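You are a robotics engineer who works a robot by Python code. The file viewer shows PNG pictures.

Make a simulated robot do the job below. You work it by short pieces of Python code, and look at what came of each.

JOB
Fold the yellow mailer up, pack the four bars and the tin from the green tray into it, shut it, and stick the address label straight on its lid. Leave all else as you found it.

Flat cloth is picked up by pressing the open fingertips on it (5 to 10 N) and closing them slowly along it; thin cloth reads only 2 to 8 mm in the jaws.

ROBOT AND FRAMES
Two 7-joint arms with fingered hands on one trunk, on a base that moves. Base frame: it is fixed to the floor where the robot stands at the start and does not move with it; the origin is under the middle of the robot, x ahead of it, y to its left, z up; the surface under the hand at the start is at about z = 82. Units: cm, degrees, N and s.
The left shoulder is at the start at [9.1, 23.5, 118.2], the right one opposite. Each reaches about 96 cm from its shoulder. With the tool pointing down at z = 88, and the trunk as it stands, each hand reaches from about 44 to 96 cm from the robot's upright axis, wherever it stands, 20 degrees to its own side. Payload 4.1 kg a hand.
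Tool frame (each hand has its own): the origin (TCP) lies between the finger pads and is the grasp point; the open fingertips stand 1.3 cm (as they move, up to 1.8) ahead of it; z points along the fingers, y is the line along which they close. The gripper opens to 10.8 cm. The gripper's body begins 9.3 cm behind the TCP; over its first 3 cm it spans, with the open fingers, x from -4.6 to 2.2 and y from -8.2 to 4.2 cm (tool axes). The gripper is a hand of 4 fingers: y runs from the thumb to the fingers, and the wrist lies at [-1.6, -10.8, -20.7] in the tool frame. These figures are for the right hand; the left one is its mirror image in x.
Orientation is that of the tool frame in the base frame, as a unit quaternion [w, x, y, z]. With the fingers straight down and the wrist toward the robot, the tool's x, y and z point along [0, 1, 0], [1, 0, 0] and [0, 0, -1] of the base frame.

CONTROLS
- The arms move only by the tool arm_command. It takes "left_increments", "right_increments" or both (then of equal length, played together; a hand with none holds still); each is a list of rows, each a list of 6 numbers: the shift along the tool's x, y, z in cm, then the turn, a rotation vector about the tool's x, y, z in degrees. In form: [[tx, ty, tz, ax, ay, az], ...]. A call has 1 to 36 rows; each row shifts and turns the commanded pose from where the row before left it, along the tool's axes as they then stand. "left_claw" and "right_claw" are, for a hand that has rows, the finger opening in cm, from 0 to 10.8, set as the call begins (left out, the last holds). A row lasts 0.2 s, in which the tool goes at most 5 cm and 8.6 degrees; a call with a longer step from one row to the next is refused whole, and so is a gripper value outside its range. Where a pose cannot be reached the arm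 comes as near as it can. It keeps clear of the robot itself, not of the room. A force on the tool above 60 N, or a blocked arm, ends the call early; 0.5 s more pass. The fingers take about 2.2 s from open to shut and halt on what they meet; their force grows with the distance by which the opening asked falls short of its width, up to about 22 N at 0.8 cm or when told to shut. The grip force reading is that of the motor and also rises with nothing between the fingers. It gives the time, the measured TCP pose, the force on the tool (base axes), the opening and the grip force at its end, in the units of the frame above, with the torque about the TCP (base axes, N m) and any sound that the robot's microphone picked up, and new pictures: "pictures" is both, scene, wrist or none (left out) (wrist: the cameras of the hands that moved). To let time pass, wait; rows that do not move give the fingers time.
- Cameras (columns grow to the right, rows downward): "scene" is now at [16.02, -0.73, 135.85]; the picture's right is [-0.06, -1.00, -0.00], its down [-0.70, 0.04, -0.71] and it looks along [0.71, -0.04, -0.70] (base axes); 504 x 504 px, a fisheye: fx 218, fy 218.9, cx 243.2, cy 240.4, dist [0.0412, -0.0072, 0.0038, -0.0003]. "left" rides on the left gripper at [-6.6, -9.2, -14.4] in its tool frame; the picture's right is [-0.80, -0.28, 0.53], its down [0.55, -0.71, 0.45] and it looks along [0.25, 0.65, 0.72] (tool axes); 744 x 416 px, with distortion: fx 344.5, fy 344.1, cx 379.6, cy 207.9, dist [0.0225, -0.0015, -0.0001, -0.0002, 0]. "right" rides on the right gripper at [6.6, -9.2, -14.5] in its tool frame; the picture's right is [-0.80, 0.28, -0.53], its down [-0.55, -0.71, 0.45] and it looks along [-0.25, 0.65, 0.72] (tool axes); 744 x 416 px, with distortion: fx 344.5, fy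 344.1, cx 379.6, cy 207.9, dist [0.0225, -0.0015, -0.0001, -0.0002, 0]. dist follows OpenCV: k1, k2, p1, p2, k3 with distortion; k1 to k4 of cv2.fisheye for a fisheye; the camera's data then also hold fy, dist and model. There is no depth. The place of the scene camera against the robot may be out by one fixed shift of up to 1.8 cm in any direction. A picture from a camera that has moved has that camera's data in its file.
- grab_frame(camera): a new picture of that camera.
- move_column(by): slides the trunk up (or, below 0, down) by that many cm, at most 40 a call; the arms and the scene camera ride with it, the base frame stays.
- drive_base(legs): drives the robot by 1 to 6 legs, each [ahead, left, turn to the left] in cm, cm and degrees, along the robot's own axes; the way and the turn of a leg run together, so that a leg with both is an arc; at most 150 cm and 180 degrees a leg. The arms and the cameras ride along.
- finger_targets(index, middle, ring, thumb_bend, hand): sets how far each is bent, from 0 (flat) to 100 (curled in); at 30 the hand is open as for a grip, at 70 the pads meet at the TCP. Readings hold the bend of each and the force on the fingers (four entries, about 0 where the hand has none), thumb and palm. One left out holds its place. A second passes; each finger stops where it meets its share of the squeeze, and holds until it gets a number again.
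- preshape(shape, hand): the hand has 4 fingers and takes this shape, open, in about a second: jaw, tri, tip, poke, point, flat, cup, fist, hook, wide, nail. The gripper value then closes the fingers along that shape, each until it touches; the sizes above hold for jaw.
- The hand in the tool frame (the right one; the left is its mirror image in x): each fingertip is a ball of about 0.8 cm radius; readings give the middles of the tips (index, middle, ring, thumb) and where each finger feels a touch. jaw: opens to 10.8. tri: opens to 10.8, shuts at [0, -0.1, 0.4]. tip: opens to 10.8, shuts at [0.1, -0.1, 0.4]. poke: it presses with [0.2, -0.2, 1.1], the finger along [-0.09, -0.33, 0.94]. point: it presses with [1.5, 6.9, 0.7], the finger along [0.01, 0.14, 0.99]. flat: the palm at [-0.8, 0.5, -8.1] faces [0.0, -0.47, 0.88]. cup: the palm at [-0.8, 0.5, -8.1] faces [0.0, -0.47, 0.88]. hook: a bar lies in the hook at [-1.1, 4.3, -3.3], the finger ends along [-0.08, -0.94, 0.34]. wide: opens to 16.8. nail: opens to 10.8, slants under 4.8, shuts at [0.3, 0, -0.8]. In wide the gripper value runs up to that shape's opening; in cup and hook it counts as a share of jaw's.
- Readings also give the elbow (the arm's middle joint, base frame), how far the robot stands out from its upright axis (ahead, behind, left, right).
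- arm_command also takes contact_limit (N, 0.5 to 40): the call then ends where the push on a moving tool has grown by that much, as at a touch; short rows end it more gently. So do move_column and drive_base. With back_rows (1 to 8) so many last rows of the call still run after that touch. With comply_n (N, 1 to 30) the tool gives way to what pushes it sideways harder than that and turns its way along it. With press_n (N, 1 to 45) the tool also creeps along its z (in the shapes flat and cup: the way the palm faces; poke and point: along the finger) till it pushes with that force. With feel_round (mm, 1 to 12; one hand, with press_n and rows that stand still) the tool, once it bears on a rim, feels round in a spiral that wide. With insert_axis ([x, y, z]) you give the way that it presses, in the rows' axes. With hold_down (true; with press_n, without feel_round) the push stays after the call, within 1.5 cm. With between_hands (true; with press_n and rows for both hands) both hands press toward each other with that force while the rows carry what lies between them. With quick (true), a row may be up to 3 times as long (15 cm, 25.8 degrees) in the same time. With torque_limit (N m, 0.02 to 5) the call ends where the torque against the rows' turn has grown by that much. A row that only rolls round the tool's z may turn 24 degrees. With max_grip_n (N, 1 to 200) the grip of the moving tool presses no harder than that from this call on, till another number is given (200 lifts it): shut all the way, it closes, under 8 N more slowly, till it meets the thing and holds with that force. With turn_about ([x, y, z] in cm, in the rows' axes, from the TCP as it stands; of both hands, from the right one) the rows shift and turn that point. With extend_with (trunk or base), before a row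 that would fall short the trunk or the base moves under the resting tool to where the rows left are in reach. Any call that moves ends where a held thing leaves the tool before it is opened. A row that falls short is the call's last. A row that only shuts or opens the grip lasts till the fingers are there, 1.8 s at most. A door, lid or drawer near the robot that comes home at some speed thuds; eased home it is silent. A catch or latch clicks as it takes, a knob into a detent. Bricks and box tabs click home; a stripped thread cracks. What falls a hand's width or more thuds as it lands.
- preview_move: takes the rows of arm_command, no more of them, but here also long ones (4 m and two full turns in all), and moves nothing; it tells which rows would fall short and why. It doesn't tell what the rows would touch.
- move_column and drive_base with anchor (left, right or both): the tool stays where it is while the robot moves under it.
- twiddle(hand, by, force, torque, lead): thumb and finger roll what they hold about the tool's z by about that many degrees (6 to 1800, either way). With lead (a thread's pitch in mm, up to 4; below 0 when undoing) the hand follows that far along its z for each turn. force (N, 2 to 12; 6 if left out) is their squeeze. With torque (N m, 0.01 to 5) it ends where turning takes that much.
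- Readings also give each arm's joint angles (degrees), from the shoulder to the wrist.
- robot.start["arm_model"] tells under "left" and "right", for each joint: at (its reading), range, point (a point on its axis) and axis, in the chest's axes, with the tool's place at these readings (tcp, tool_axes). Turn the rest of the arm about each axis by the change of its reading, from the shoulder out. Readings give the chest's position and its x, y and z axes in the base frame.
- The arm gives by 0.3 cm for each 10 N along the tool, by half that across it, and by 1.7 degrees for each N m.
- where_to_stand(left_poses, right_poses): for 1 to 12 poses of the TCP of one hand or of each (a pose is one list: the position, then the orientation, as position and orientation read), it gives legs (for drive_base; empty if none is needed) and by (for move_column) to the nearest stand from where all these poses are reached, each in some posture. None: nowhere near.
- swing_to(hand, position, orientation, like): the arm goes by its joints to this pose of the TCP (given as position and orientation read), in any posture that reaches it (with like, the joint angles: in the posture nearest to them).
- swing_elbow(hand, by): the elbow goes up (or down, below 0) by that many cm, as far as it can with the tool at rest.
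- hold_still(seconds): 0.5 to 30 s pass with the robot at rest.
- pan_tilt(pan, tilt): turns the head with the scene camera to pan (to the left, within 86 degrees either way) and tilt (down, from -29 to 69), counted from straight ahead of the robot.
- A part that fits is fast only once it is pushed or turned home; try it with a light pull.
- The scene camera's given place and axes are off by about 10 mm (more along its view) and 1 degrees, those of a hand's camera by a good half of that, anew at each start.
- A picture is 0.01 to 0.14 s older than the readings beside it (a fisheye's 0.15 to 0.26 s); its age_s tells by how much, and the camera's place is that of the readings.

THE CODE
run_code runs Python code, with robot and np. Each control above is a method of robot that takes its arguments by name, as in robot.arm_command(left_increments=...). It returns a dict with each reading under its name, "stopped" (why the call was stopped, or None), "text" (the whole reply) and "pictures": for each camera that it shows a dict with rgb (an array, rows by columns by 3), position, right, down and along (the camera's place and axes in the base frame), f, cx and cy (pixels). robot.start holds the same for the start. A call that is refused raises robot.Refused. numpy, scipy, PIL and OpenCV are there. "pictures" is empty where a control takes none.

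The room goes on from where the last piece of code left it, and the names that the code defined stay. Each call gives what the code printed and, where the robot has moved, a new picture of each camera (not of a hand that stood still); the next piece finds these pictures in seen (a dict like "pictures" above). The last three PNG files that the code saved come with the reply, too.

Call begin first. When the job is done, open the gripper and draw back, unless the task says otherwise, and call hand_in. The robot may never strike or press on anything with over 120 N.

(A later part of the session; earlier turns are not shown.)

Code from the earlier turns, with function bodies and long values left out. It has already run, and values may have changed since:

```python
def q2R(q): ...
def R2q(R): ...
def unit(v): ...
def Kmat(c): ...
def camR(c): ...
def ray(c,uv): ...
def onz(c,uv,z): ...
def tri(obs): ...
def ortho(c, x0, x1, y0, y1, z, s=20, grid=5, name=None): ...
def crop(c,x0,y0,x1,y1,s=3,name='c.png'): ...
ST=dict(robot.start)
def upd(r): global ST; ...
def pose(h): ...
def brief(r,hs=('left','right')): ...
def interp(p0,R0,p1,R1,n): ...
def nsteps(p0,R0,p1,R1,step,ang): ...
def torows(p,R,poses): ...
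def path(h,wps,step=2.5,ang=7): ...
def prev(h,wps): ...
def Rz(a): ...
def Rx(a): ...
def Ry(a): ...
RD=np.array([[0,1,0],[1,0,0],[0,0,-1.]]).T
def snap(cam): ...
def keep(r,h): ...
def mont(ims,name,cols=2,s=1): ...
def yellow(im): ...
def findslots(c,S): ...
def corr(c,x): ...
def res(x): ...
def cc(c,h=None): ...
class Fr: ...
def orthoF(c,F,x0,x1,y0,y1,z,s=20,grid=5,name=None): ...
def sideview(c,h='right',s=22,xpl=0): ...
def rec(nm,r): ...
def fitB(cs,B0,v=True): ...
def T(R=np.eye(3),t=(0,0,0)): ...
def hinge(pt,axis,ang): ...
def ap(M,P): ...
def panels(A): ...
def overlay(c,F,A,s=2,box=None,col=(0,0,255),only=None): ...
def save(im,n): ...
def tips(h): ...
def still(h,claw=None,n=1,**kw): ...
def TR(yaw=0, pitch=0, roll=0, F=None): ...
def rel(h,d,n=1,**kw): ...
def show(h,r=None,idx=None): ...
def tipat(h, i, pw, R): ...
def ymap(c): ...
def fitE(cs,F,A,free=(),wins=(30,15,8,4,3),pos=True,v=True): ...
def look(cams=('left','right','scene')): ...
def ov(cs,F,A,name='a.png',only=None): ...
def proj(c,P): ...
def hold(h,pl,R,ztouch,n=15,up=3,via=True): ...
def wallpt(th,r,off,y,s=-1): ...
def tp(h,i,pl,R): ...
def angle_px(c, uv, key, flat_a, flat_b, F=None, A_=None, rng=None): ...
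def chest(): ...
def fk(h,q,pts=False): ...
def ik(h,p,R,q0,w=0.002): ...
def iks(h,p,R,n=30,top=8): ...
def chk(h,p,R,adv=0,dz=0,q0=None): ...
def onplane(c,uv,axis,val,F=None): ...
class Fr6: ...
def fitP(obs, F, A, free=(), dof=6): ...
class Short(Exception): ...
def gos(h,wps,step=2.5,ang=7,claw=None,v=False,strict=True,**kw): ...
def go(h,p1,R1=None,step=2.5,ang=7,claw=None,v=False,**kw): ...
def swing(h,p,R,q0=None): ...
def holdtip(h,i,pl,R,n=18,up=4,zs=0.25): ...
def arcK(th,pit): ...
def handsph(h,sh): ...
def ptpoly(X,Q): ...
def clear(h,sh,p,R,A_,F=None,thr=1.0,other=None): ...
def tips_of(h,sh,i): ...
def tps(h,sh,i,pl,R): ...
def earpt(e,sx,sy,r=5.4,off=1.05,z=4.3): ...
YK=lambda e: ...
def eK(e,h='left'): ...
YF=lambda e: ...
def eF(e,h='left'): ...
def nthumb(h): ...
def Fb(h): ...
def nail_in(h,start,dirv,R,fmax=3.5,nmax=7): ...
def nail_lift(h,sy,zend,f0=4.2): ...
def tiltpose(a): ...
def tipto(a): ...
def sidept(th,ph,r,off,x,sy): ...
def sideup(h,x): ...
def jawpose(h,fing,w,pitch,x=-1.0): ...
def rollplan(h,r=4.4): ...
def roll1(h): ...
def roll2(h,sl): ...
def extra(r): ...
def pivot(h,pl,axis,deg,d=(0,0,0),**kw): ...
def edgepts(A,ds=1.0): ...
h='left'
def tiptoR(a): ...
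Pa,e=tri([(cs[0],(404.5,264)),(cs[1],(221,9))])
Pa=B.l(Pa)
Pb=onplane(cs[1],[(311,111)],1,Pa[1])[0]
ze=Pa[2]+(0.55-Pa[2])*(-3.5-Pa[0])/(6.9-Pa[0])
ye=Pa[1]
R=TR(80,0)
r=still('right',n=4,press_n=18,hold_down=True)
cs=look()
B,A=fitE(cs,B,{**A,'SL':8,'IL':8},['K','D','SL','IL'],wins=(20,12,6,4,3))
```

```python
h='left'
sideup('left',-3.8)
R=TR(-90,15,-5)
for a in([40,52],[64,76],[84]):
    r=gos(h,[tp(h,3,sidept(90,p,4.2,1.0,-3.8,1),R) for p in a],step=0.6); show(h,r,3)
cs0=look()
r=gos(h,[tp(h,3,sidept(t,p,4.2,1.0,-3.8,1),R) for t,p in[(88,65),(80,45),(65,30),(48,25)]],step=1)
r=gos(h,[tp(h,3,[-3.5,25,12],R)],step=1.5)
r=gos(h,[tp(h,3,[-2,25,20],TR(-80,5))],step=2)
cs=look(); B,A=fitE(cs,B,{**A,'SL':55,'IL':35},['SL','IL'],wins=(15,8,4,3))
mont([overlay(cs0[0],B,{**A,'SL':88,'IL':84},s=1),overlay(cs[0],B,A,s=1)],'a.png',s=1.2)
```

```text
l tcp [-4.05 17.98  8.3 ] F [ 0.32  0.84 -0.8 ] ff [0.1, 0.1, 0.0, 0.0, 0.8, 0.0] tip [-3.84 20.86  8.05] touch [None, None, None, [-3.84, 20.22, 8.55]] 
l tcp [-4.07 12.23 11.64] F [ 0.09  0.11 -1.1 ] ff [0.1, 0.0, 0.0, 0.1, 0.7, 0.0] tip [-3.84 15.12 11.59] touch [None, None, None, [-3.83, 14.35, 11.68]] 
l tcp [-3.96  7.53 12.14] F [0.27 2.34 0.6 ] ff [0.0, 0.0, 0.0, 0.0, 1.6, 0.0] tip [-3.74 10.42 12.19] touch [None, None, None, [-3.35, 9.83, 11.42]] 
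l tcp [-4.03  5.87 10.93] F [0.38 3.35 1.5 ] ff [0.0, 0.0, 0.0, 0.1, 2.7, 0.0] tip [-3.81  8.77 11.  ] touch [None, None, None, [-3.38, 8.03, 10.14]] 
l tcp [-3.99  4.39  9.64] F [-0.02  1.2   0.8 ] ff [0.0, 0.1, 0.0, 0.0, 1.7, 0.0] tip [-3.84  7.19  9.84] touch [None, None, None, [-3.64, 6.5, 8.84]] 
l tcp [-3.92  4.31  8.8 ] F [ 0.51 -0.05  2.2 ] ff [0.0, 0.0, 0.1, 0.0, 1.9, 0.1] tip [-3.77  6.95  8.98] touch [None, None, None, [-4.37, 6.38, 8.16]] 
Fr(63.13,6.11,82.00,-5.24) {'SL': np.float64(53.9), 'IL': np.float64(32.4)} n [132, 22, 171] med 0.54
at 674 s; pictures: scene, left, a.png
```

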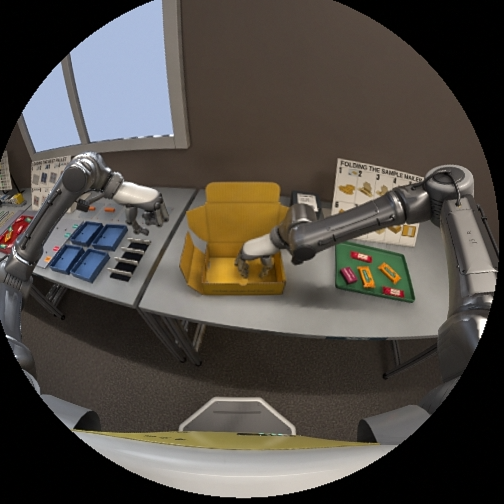

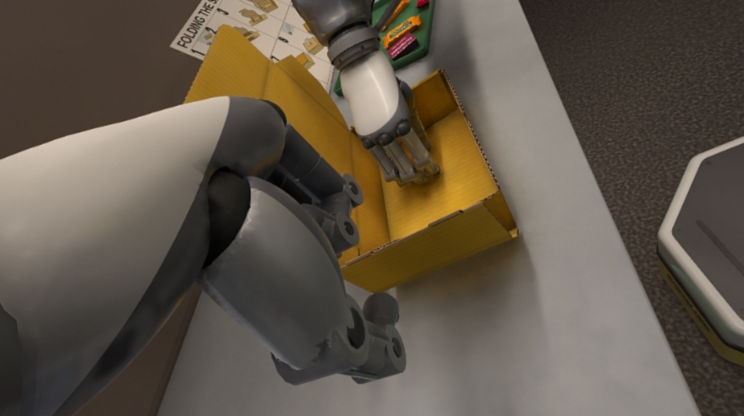

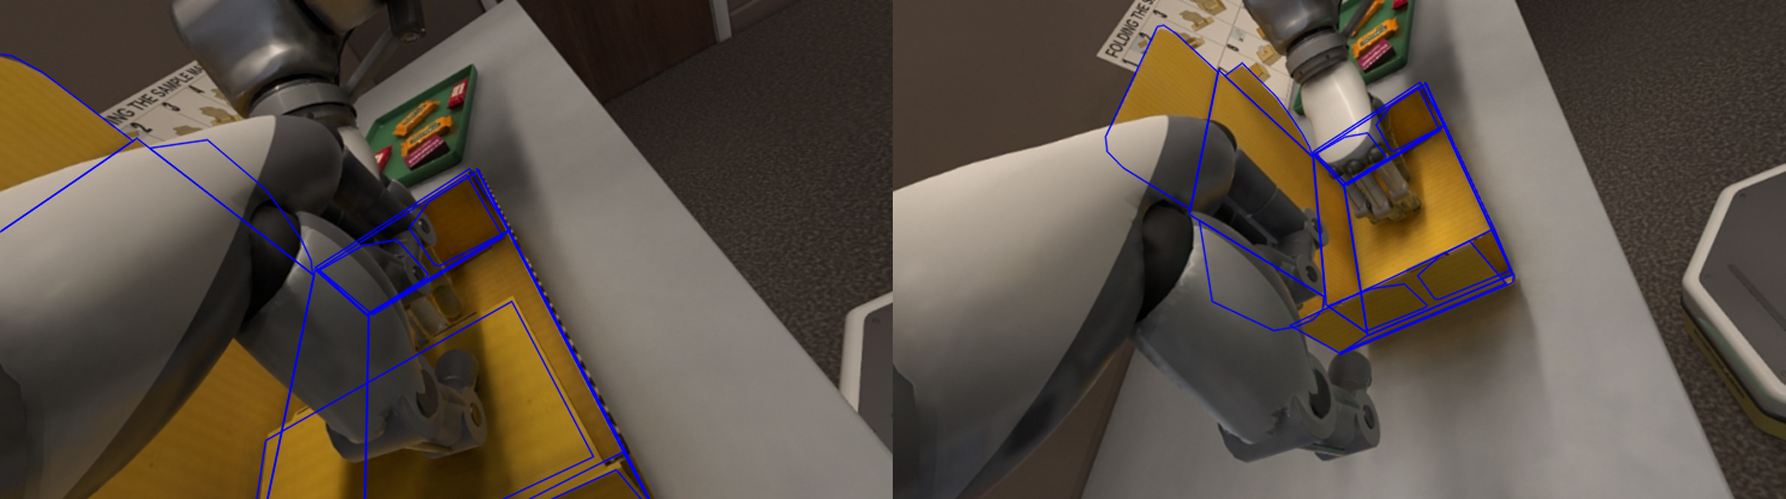

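```python
h='left'
roll1(h); roll2(h,slice(0,5))
r=go(h,B.w([-1.2,10.2,3.6]),TR(-90,-4),step=0.3,ang=3,claw=3.0); show(h,r); print(r['left_opening'])
r=go(h,B.w([-1.2,10.3,1.9]),TR(-90,-4),step=0.3,claw=3.3,contact_limit=8); show(h,r); print(r['left_opening'])
```

```text
l tcp [-1.07 14.41 11.57] F [ 0.15  0.52 -0.2 ] ff [0.0, 0.2, 0.0, 0.0, 0.0, 0.1] tip  touch [None, [-0.12, 9.81, 13.33], None, None] 
l tcp [-1.03 10.    7.92] F [-0.   1.1  2.2] ff [0.0, 1.7, 0.0, 0.1, 0.0, 0.0] tip  touch [None, [0.1, 6.94, 7.79], None, None] 
100 4.7 4.68 l tcp [-0.99  9.67  6.91] F [-0.87  0.72  1.9 ] ff [0.0, 2.0, 0.1, 0.1, 0.1, 0.0] tip  touch [None, [0.1, 6.3, 6.66], None, None] 
112 4.6 4.68 l tcp [-1.18  9.75  6.34] F [ 0.54 -0.45  1.7 ] ff [0.0, 1.9, 0.0, 0.0, 0.3, 0.1] tip  touch [None, [-0.3, 6.61, 5.9], None, None] 
124 4.3 3.98 l tcp [-0.9  10.02  5.68] F [-1.09  2.01  3.9 ] ff [1.0, 0.8, 0.6, 0.0, 3.2, 0.0] tip  touch [[-1.82, 7.61, 5.41], [-0.12, 7.1, 5.11], [2.24, 7.51, 5.33], [-0.73, 11.86, 4.87]] 
136 3.8 3.75 l tcp [-0.74  9.8   4.65] F [-0.36  1.77  4.2 ] ff [0.5, 0.9, 1.4, 0.0, 2.1, 0.1] tip  touch [[-1.65, 7.63, 4.29], [-0.05, 7.41, 3.92], [2.12, 7.85, 4.43], [-0.5, 11.71, 3.86]] 
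148 3.1 3.5 l tcp [-1.1  10.28  4.26] F [ 2.45 -1.48  1.2 ] ff [1.6, 0.9, 0.8, 0.1, 1.6, 0.0] tip  touch [[-1.92, 8.35, 3.78], [-0.15, 8.37, 3.75], [1.65, 8.67, 4.14], [-0.93, 11.74, 3.83]] 
l tcp [-1.35 10.31  3.67] F [1.28 0.32 2.6 ] ff [0.5, 0.5, 1.0, 0.0, 1.6, 0.0] tip  touch [[-2.17, 8.72, 2.8], [-0.38, 8.77, 2.85], [1.48, 8.94, 3.17], [-1.29, 11.75, 3.57]] 
2.85
l tcp [-1.16 10.09  1.82] F [ 0.12 -1.29  2.4 ] ff [0.6, 0.2, 0.9, 0.0, 0.1, 0.0] tip  touch [[-2.06, 8.31, 0.94], None, [1.62, 8.58, 1.44], None] 
3.47
at 695 s; pictures: scene, left
```

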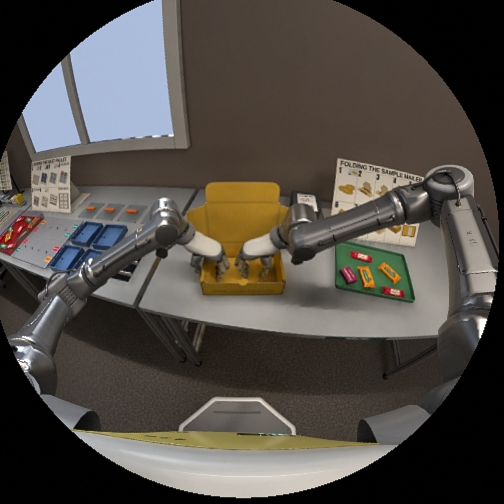

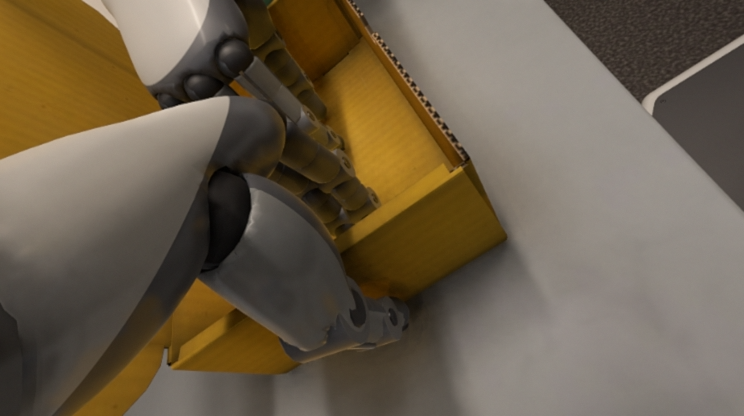

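```python
r=rel(h,[0,0.35,0.05],2,left_claw=2.4); print(r['left_opening'],end=' '); show(h,r)
r=rel(h,[0,0.3,0.0],3,left_claw=0); print(r['left_opening'],end=' '); show(h,r)
for i in range(8):
    fy=Fb(h)[1]
    if r['left_opening']<0.85 and abs(fy)<3: break
    r=rel(h,[0,0.15 if fy>-3 else 0,0.0],2); print(r['left_opening'],end=' '); show(h,r)
cs=look(); crop(cs[1],300,0,560,200,5,'a.png')
```

```text
2.95 l tcp [-1.22 10.39  1.82] F [ 1.03 -2.52  0.8 ] ff [2.4, 2.6, 0.9, 0.0, 2.5, 0.1] tip  touch [[-2.08, 8.66, 0.97], [-0.27, 8.5, 0.94], [1.63, 8.8, 1.46], [-1.02, 11.68, 1.68]] 
2.62 l tcp [-1.12 10.49  1.74] F [ 0.79 -4.25  0.3 ] ff [7.3, 4.6, 1.3, 0.1, 11.0, 0.0] tip  touch [[-2.03, 8.82, 1.0], [-0.17, 8.85, 0.99], [1.63, 9.06, 1.42], [-1.08, 11.59, 1.53]] 
1.75 l tcp [-1.2  11.02  1.69] F [-0.05  3.81  0.4 ] ff [6.7, 3.7, 0.6, 0.0, 15.7, 0.1] tip  touch [[-2.03, 10.16, 1.18], [-0.19, 10.17, 1.26], [1.48, 10.16, 1.5], [-1.27, 11.79, 1.68]] 
1.24 l tcp [-1.16 11.22  1.56] F [ 2.11  4.41 -1.1 ] ff [7.5, 3.4, 1.1, 0.1, 16.7, 0.1] tip  touch [[-1.92, 10.65, 1.27], [-0.27, 10.63, 1.11], [1.52, 10.75, 1.62], [-1.2, 11.55, 1.5]] 
1.0 l tcp [-1.17 11.25  1.6 ] F [2.33 2.02 1.6 ] ff [8.6, 4.0, 1.3, 0.0, 16.0, 0.0] tip  touch [[-2.02, 10.71, 1.17], [-0.19, 10.62, 1.16], [1.53, 10.63, 1.69], [-1.25, 11.6, 1.56]] 
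0.95 l tcp [-1.3  11.29  1.76] F [ 3.01 -2.13  1.3 ] ff [10.2, 6.0, 1.6, 0.0, 15.9, 0.1] tip  touch [[-2.18, 10.64, 1.28], [-0.39, 10.65, 1.36], [1.41, 10.75, 1.85], [-1.46, 11.55, 1.69]] 
0.95 l tcp [-1.31 11.3   1.77] F [ 2.96 -3.85  1.7 ] ff [10.4, 6.1, 2.0, 0.1, 15.1, 0.1] tip  touch [[-2.2, 10.64, 1.31], [-0.48, 10.6, 1.22], [1.45, 10.66, 1.83], [-1.38, 11.62, 1.68]] 
0.95 l tcp [-1.31 11.3   1.77] F [ 2.08 -4.03  0.1 ] ff [10.2, 5.9, 2.6, 0.1, 15.0, 0.0] tip  touch [[-2.21, 10.64, 1.25], [-0.39, 10.61, 1.19], [1.48, 10.66, 1.75], [-1.49, 11.62, 1.66]] 
0.99 l tcp [-1.33 11.29  1.76] F [ 2.58 -2.98  0.5 ] ff [10.0, 6.0, 2.7, 0.0, 15.3, 0.1] tip  touch [[-2.24, 10.62, 1.31], [-0.45, 10.64, 1.35], [1.34, 10.68, 1.81], [-1.4, 11.6, 1.7]] 
1.0 l tcp [-1.3  11.32  1.76] F [ 1.65 -5.97  0.6 ] ff [11.0, 6.9, 2.5, 0.0, 15.1, 0.0] tip  touch [[-2.18, 10.69, 1.32], [-0.38, 10.59, 1.16], [1.44, 10.7, 1.81], [-1.48, 11.59, 1.76]]
at 705 s; pictures: scene, left, a.png
```

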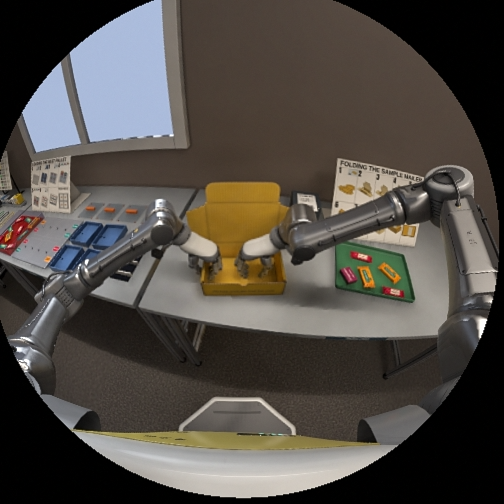

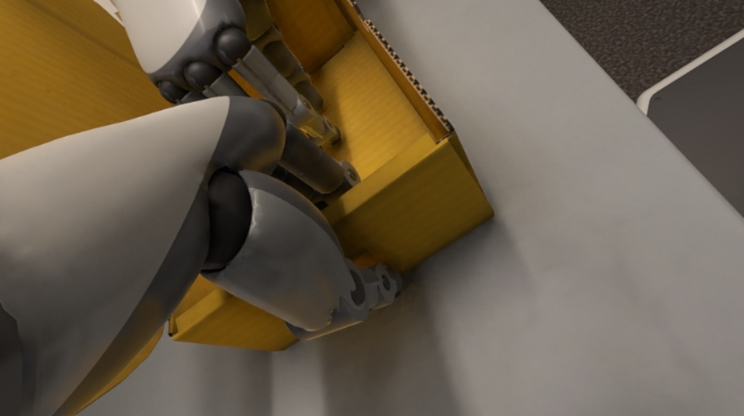

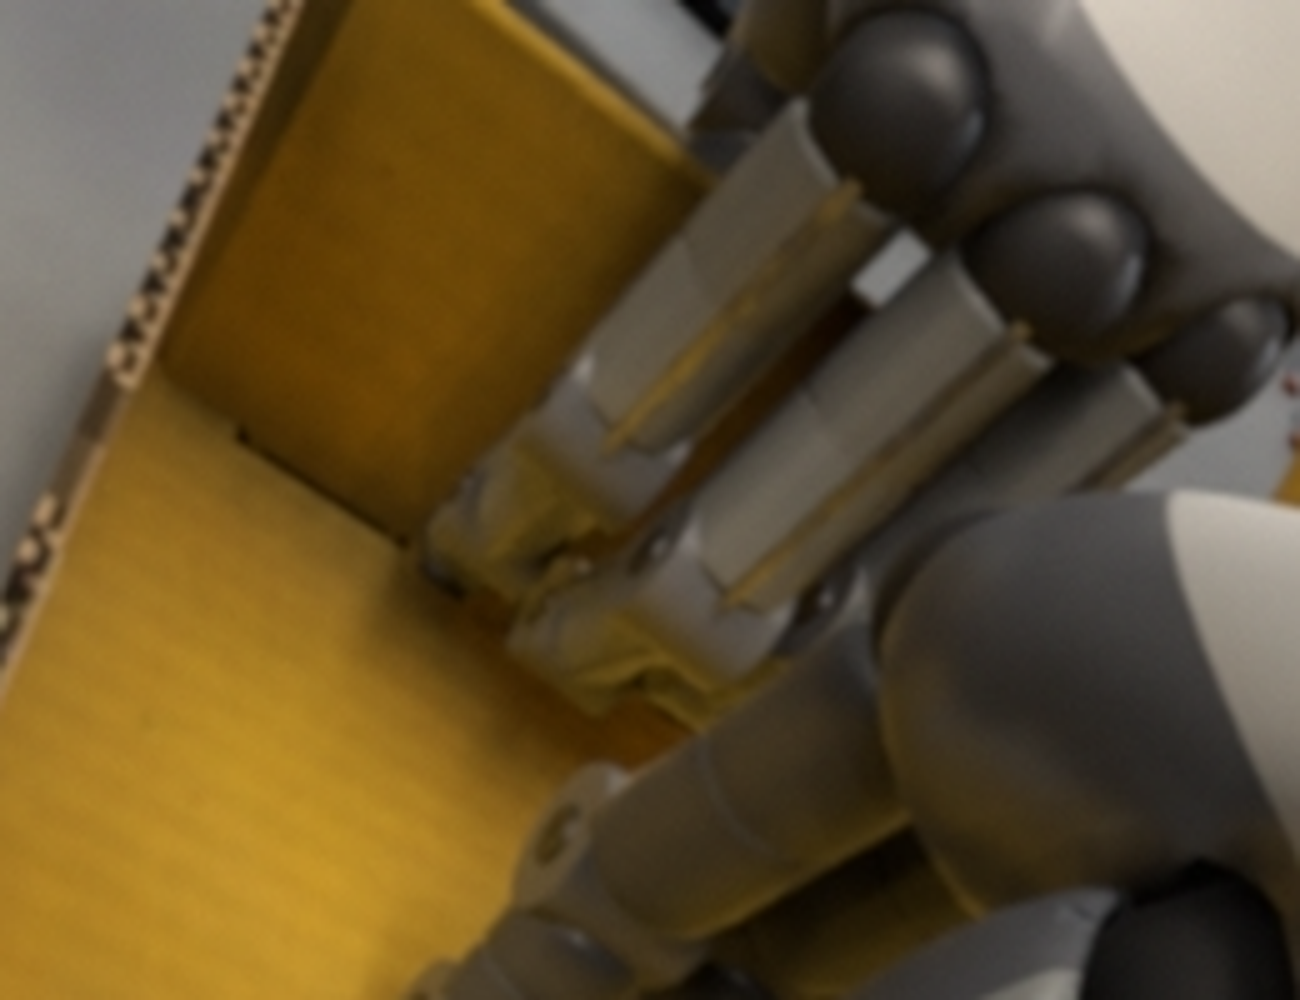

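```python
r=rel(h,[0,-0.12,0],2); extra(r)
for w in(1.4,2.2,3.5):
    r=still(h,w,n=3); print(r['left_opening'],end=' '); show(h,r)
r=go(h,pose(h)[0]+[0,0,9],step=1); extra(r)
r=go(h,B.w([-3,16,14]),TR(-50,0))
c0=snap('right')
r=go('right',pose('right')[0]+[0,0,1],step=0.25)
r=go('right',pose('right')[0]+[0,0,11]); extra(r)
r=go('right',B.w([-3,-16,14]),TR(50,0))
DONE='RL'
cs=look(); A.update(SL=90,IL=180,eKL=90,eFL=90); B,A=fitE(cs,B,A,['K','D'],wins=(10,6,4,3)); crop(c0,300,0,560,200,4,'b.png'); ov(cs,B,A)
```

```text
1.52 l tcp [-1.34 11.26  1.75] F [-0.33 -0.73 -1.5 ] ff [1.3, 0.7, 0.0, 0.0, 1.3, 0.0] tip  touch [[-2.24, 10.63, 1.3], [-0.33, 10.63, 1.31], None, [-1.44, 11.54, 1.64]] 
   >> heard: click, click
2.09 l tcp [-1.34 11.27  1.77] F [0.16 0.42 0.6 ] ff [0.0, 0.0, 0.0, 0.0, 0.1, 0.1] tip  touch None 
3.35 l tcp [-1.35 11.26  1.79] F [ 0.81 -0.03  0.  ] ff [0.6, 0.0, 0.1, 0.0, 0.0, 0.0] tip  touch [[-2.71, 8.62, 0.35], None, None, None] 
Fr(62.99,5.94,82.00,-5.18) {'K': np.float64(88.3), 'D': np.float64(-4.1)} n [126, 125, 201] med 0.68
at 720 s; pictures: scene, right, left, b.png, a.png
```

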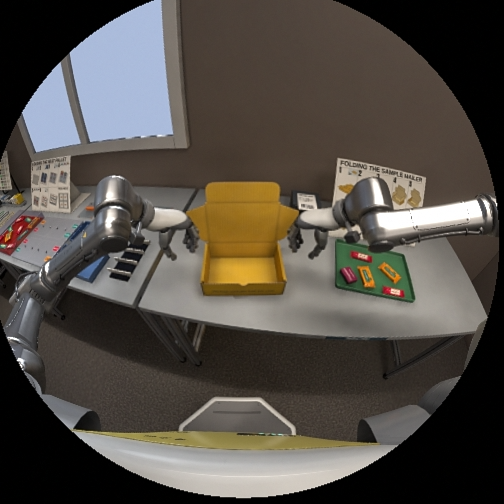

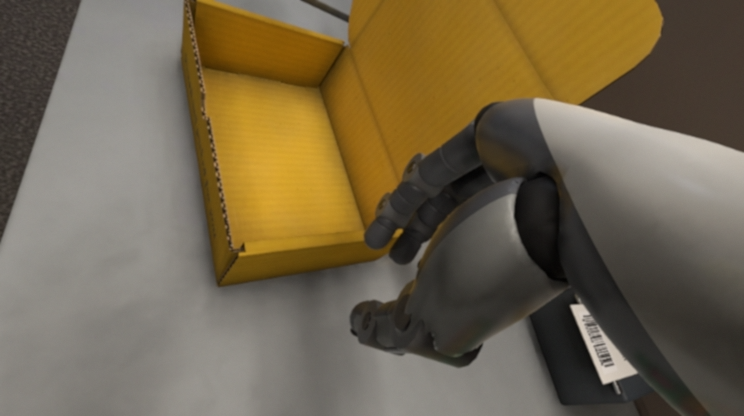

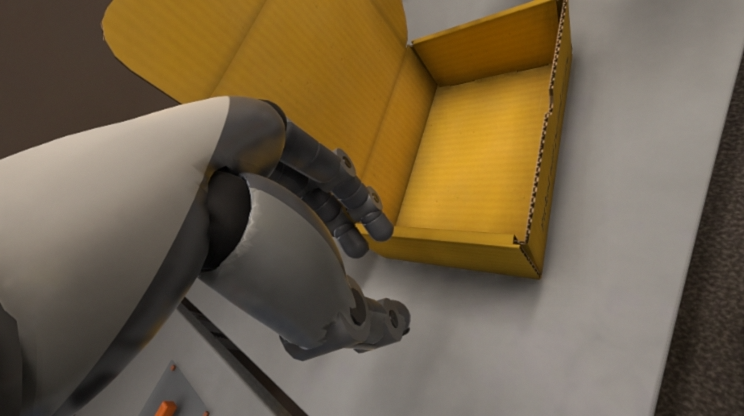

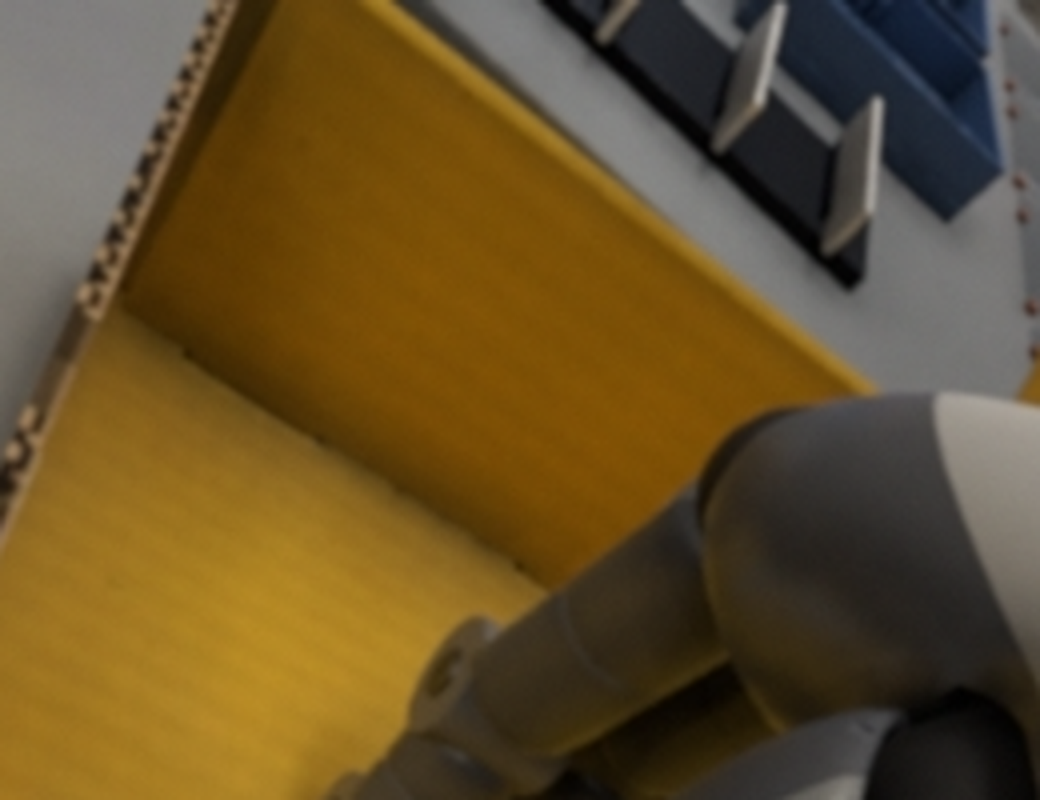

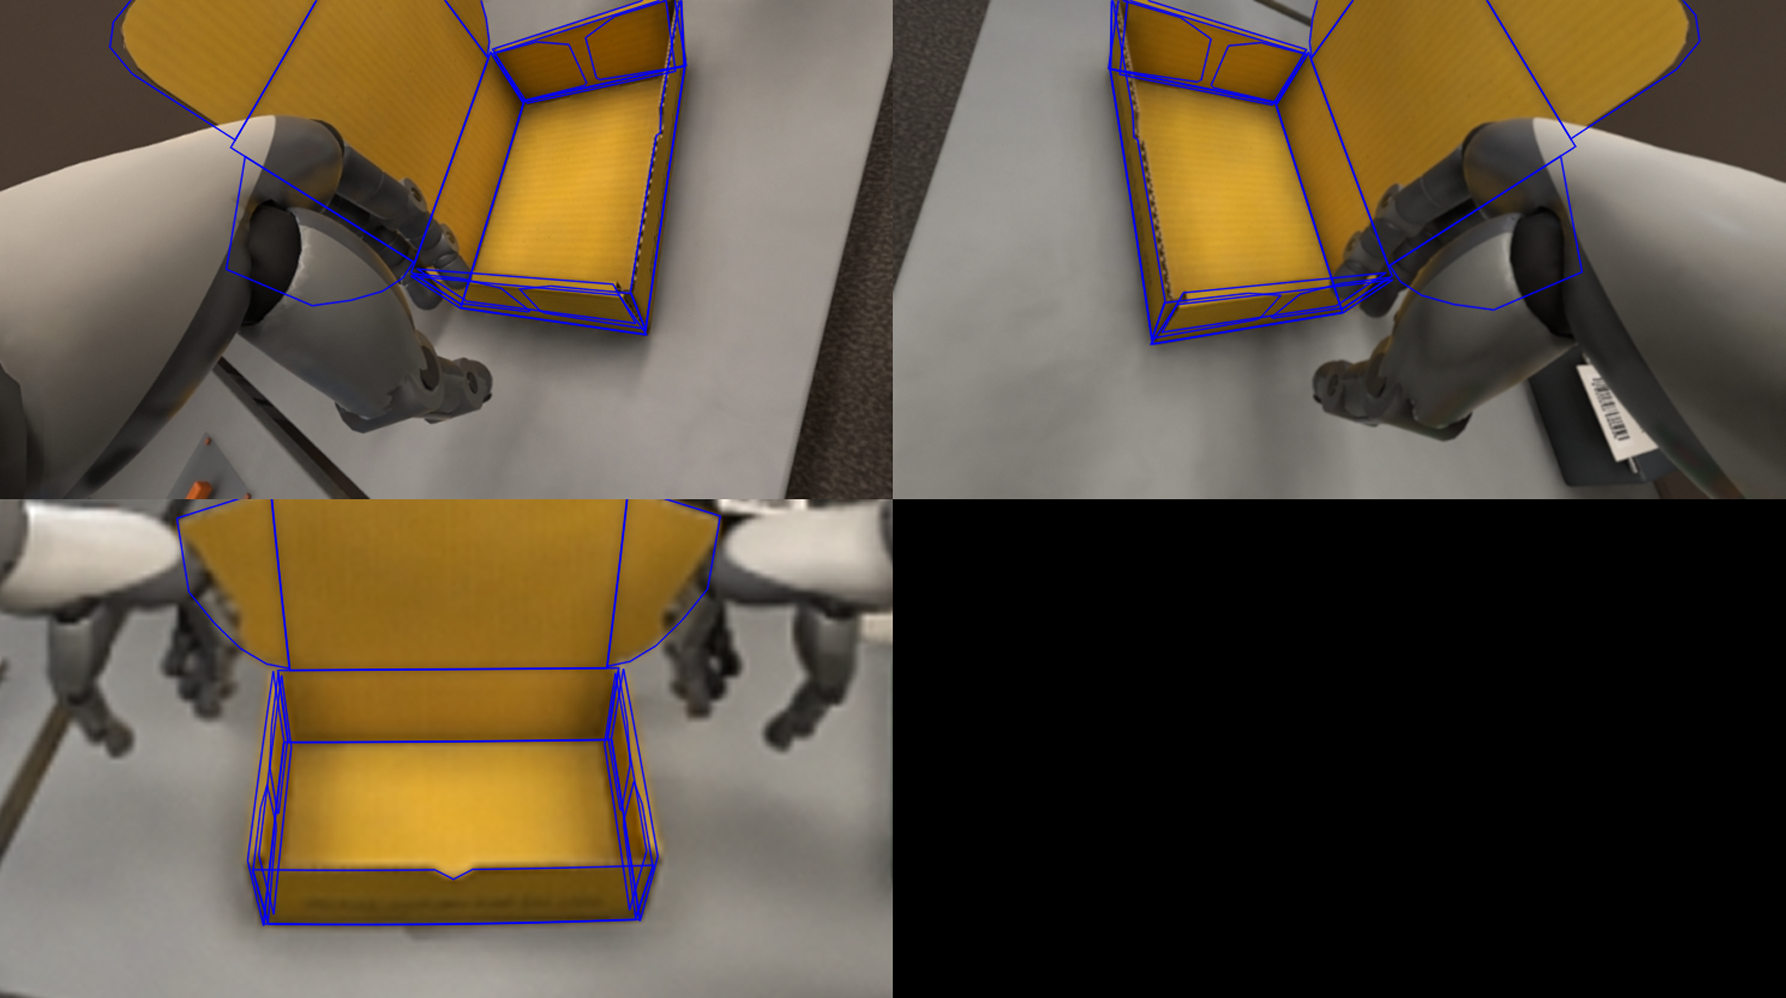

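```python
r=go('left',B.w([-6,26,20]),TR(-45,0))
TP=[]
for p,yw,pit in[([56,-34,102],20,-12),([58,-50,100],35,-10),([46,-48,98],10,-5)]:
    R=Rz(yw)@Ry(-pit)@RD
    r=go('right',p,R,claw=10.8,pictures='wrist'); TP.append(cc(r['pictures']['right'],'right')); print(ST['right_joint angles'])
ims=[ortho(c,42,76,-60,-20,83.3,s=20,grid=2) for c in TP]
mont(ims[:2],'a.png'); save(ims[2],'b.png')
```

```text
[104.9, 99.5, -108.3, 121.9, 97.6, -50.8, 13.6]
[98.5, 94.5, -108.7, 86.7, 128.6, -56.3, -43.3]
[96.2, 119.2, -109.9, 119.7, 99.5, -41.8, -1.8]
at 728 s; pictures: scene, right, left, a.png, b.png
```

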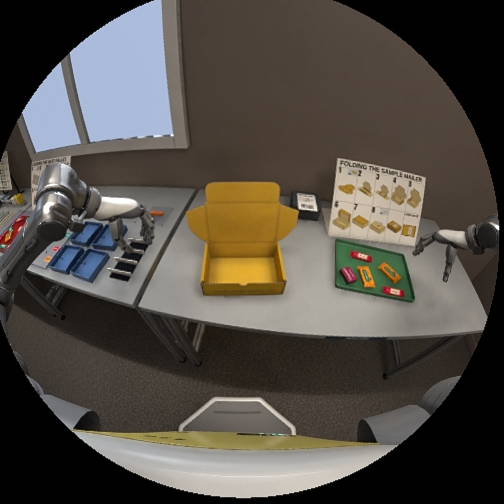

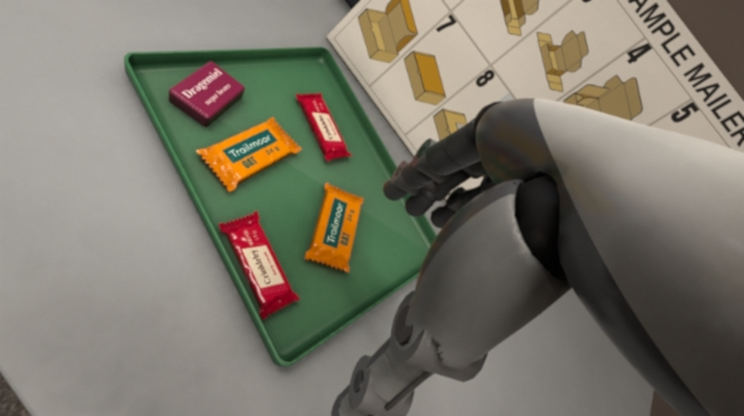

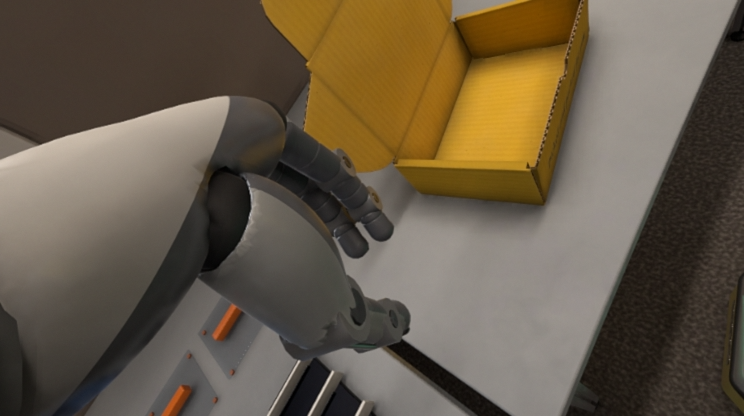

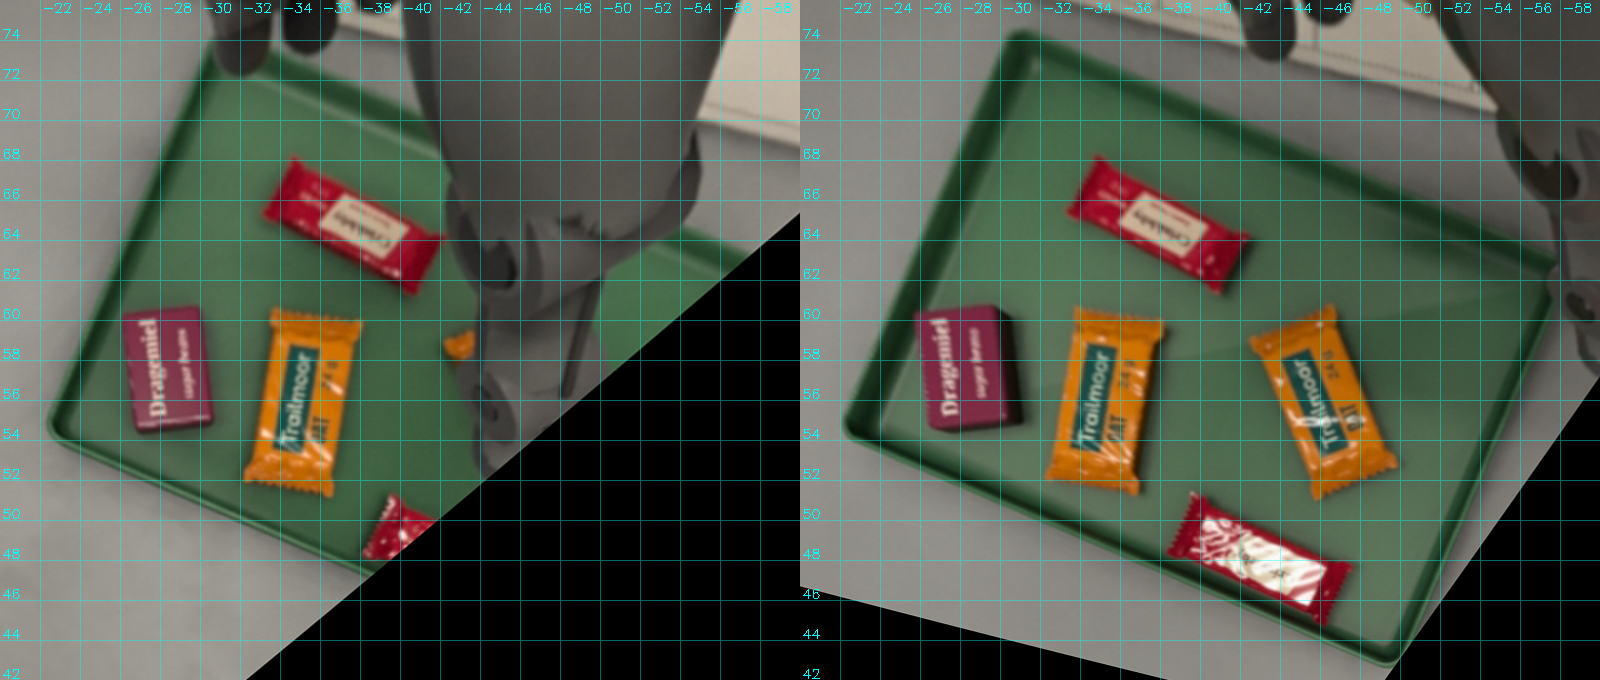

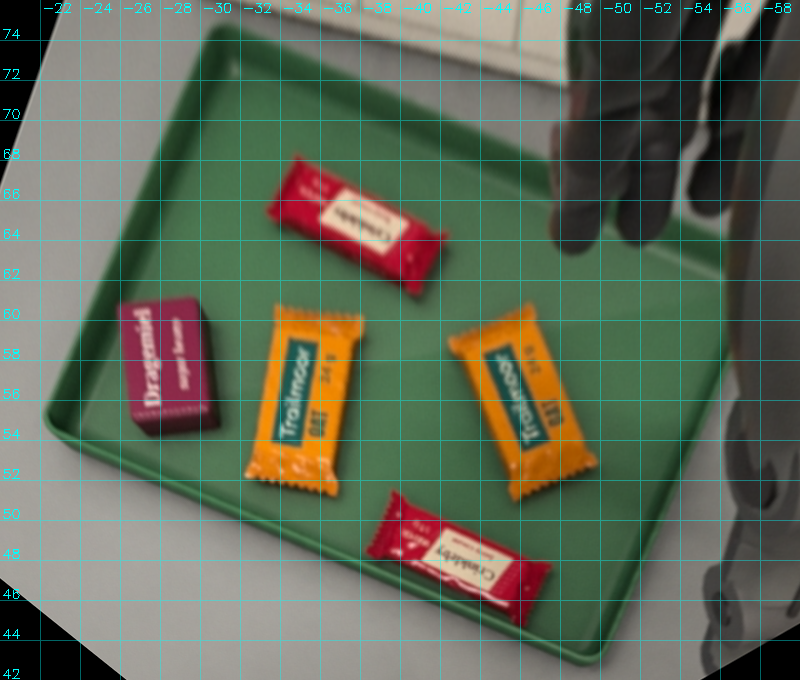

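```python
import inspect
cs=look()
for c,n in zip(cs,['l','r','s']):
    save(c['rgb'],'now_'+n+'.png') if False else None
print(pose('left'),pose('right'))
print(ST.keys())
```

```text
(im, n)
(array([ 59.41,  32.22, 101.97]), array([[ 0.77,  0.64, -0.  ],
       [ 0.64, -0.77, -0.  ],
       [-0.  ,  0.  , -1.  ]])) (array([ 46.2 , -47.84,  98.1 ]), array([[-0.17,  0.98, -0.09],
       [ 0.99,  0.17, -0.02],
       [-0.01, -0.09, -1.  ]]))
dict_keys(['stopped', 'text', 'time_s', 'left_position', 'left_orientation', 'left_wrist_force', 'left_moment', 'left_opening', 'left_gripper_force', 'left_shape', 'left_bend', 'left_finger forces', 'left_fingertips', 'left_joint angles', 'left_elbow', 'right_position', 'right_orientation', 'right_wrist_force', 'right_moment', 'right_opening', 'right_gripper_force', 'right_shape', 'right_bend', 'right_finger forces', 'right_fingertips', 'right_joint angles', 'right_elbow', 'trunk travel left (down, up)', 'robot x, y, heading', 'stands out', 'chest position', 'chest axes', 'head pan, tilt', 'pictures', 'arm_model', "right joints allow a turn about the tool's z of", "left joints allow a turn about the tool's z of", 'right hand out of reach, approached as far as the arm can', 'taken', 'left_mean force', 'right_mean force', 'right_touch', 'stopped in row 13 (right hand)', 'left_touch', 'stopped in row 6 (left hand)', 'left_still pressing with', 'stopped in row 9 (right hand)', 'stopped in row 2 (right hand)', 'stopped in row 7 (right hand)', 'stopped in row 11 (right hand)', 'stopped in row 8 (right hand)', 'stopped in row 7 (left hand)', 'stopped in row 11 (left hand)', 'stopped in row 9 (left hand)', 'right_still pressing with', 'left hand out of reach, approached as far as the arm can', 'stopped in row 21 (left hand)', 'heard', 'stopped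 in row 24 (right hand)'])
at 728 s; pictures: none, as the robot has not moved
```

```python
print(cs[0].keys())
import cv2
from PIL import Image
save(cv2.resize(cs[2]['rgb'],None,fx=2,fy=2,interpolation=cv2.INTER_CUBIC),'s.png')
save(cv2.resize(cs[1]['rgb'],None,fx=2,fy=2,interpolation=cv2.INTER_CUBIC),'r.png')
im=ortho(cs[1],38,80,-62,-18,83.3,s=24,grid=5,name='o.png')
```

```text
dict_keys(['position', 'right', 'down', 'along', 'f', 'cx', 'cy', 'fy', 'dist', 'model', 'age_s', 'rgb', 'hand'])
at 728 s; pictures: s.png, r.png, o.png
```

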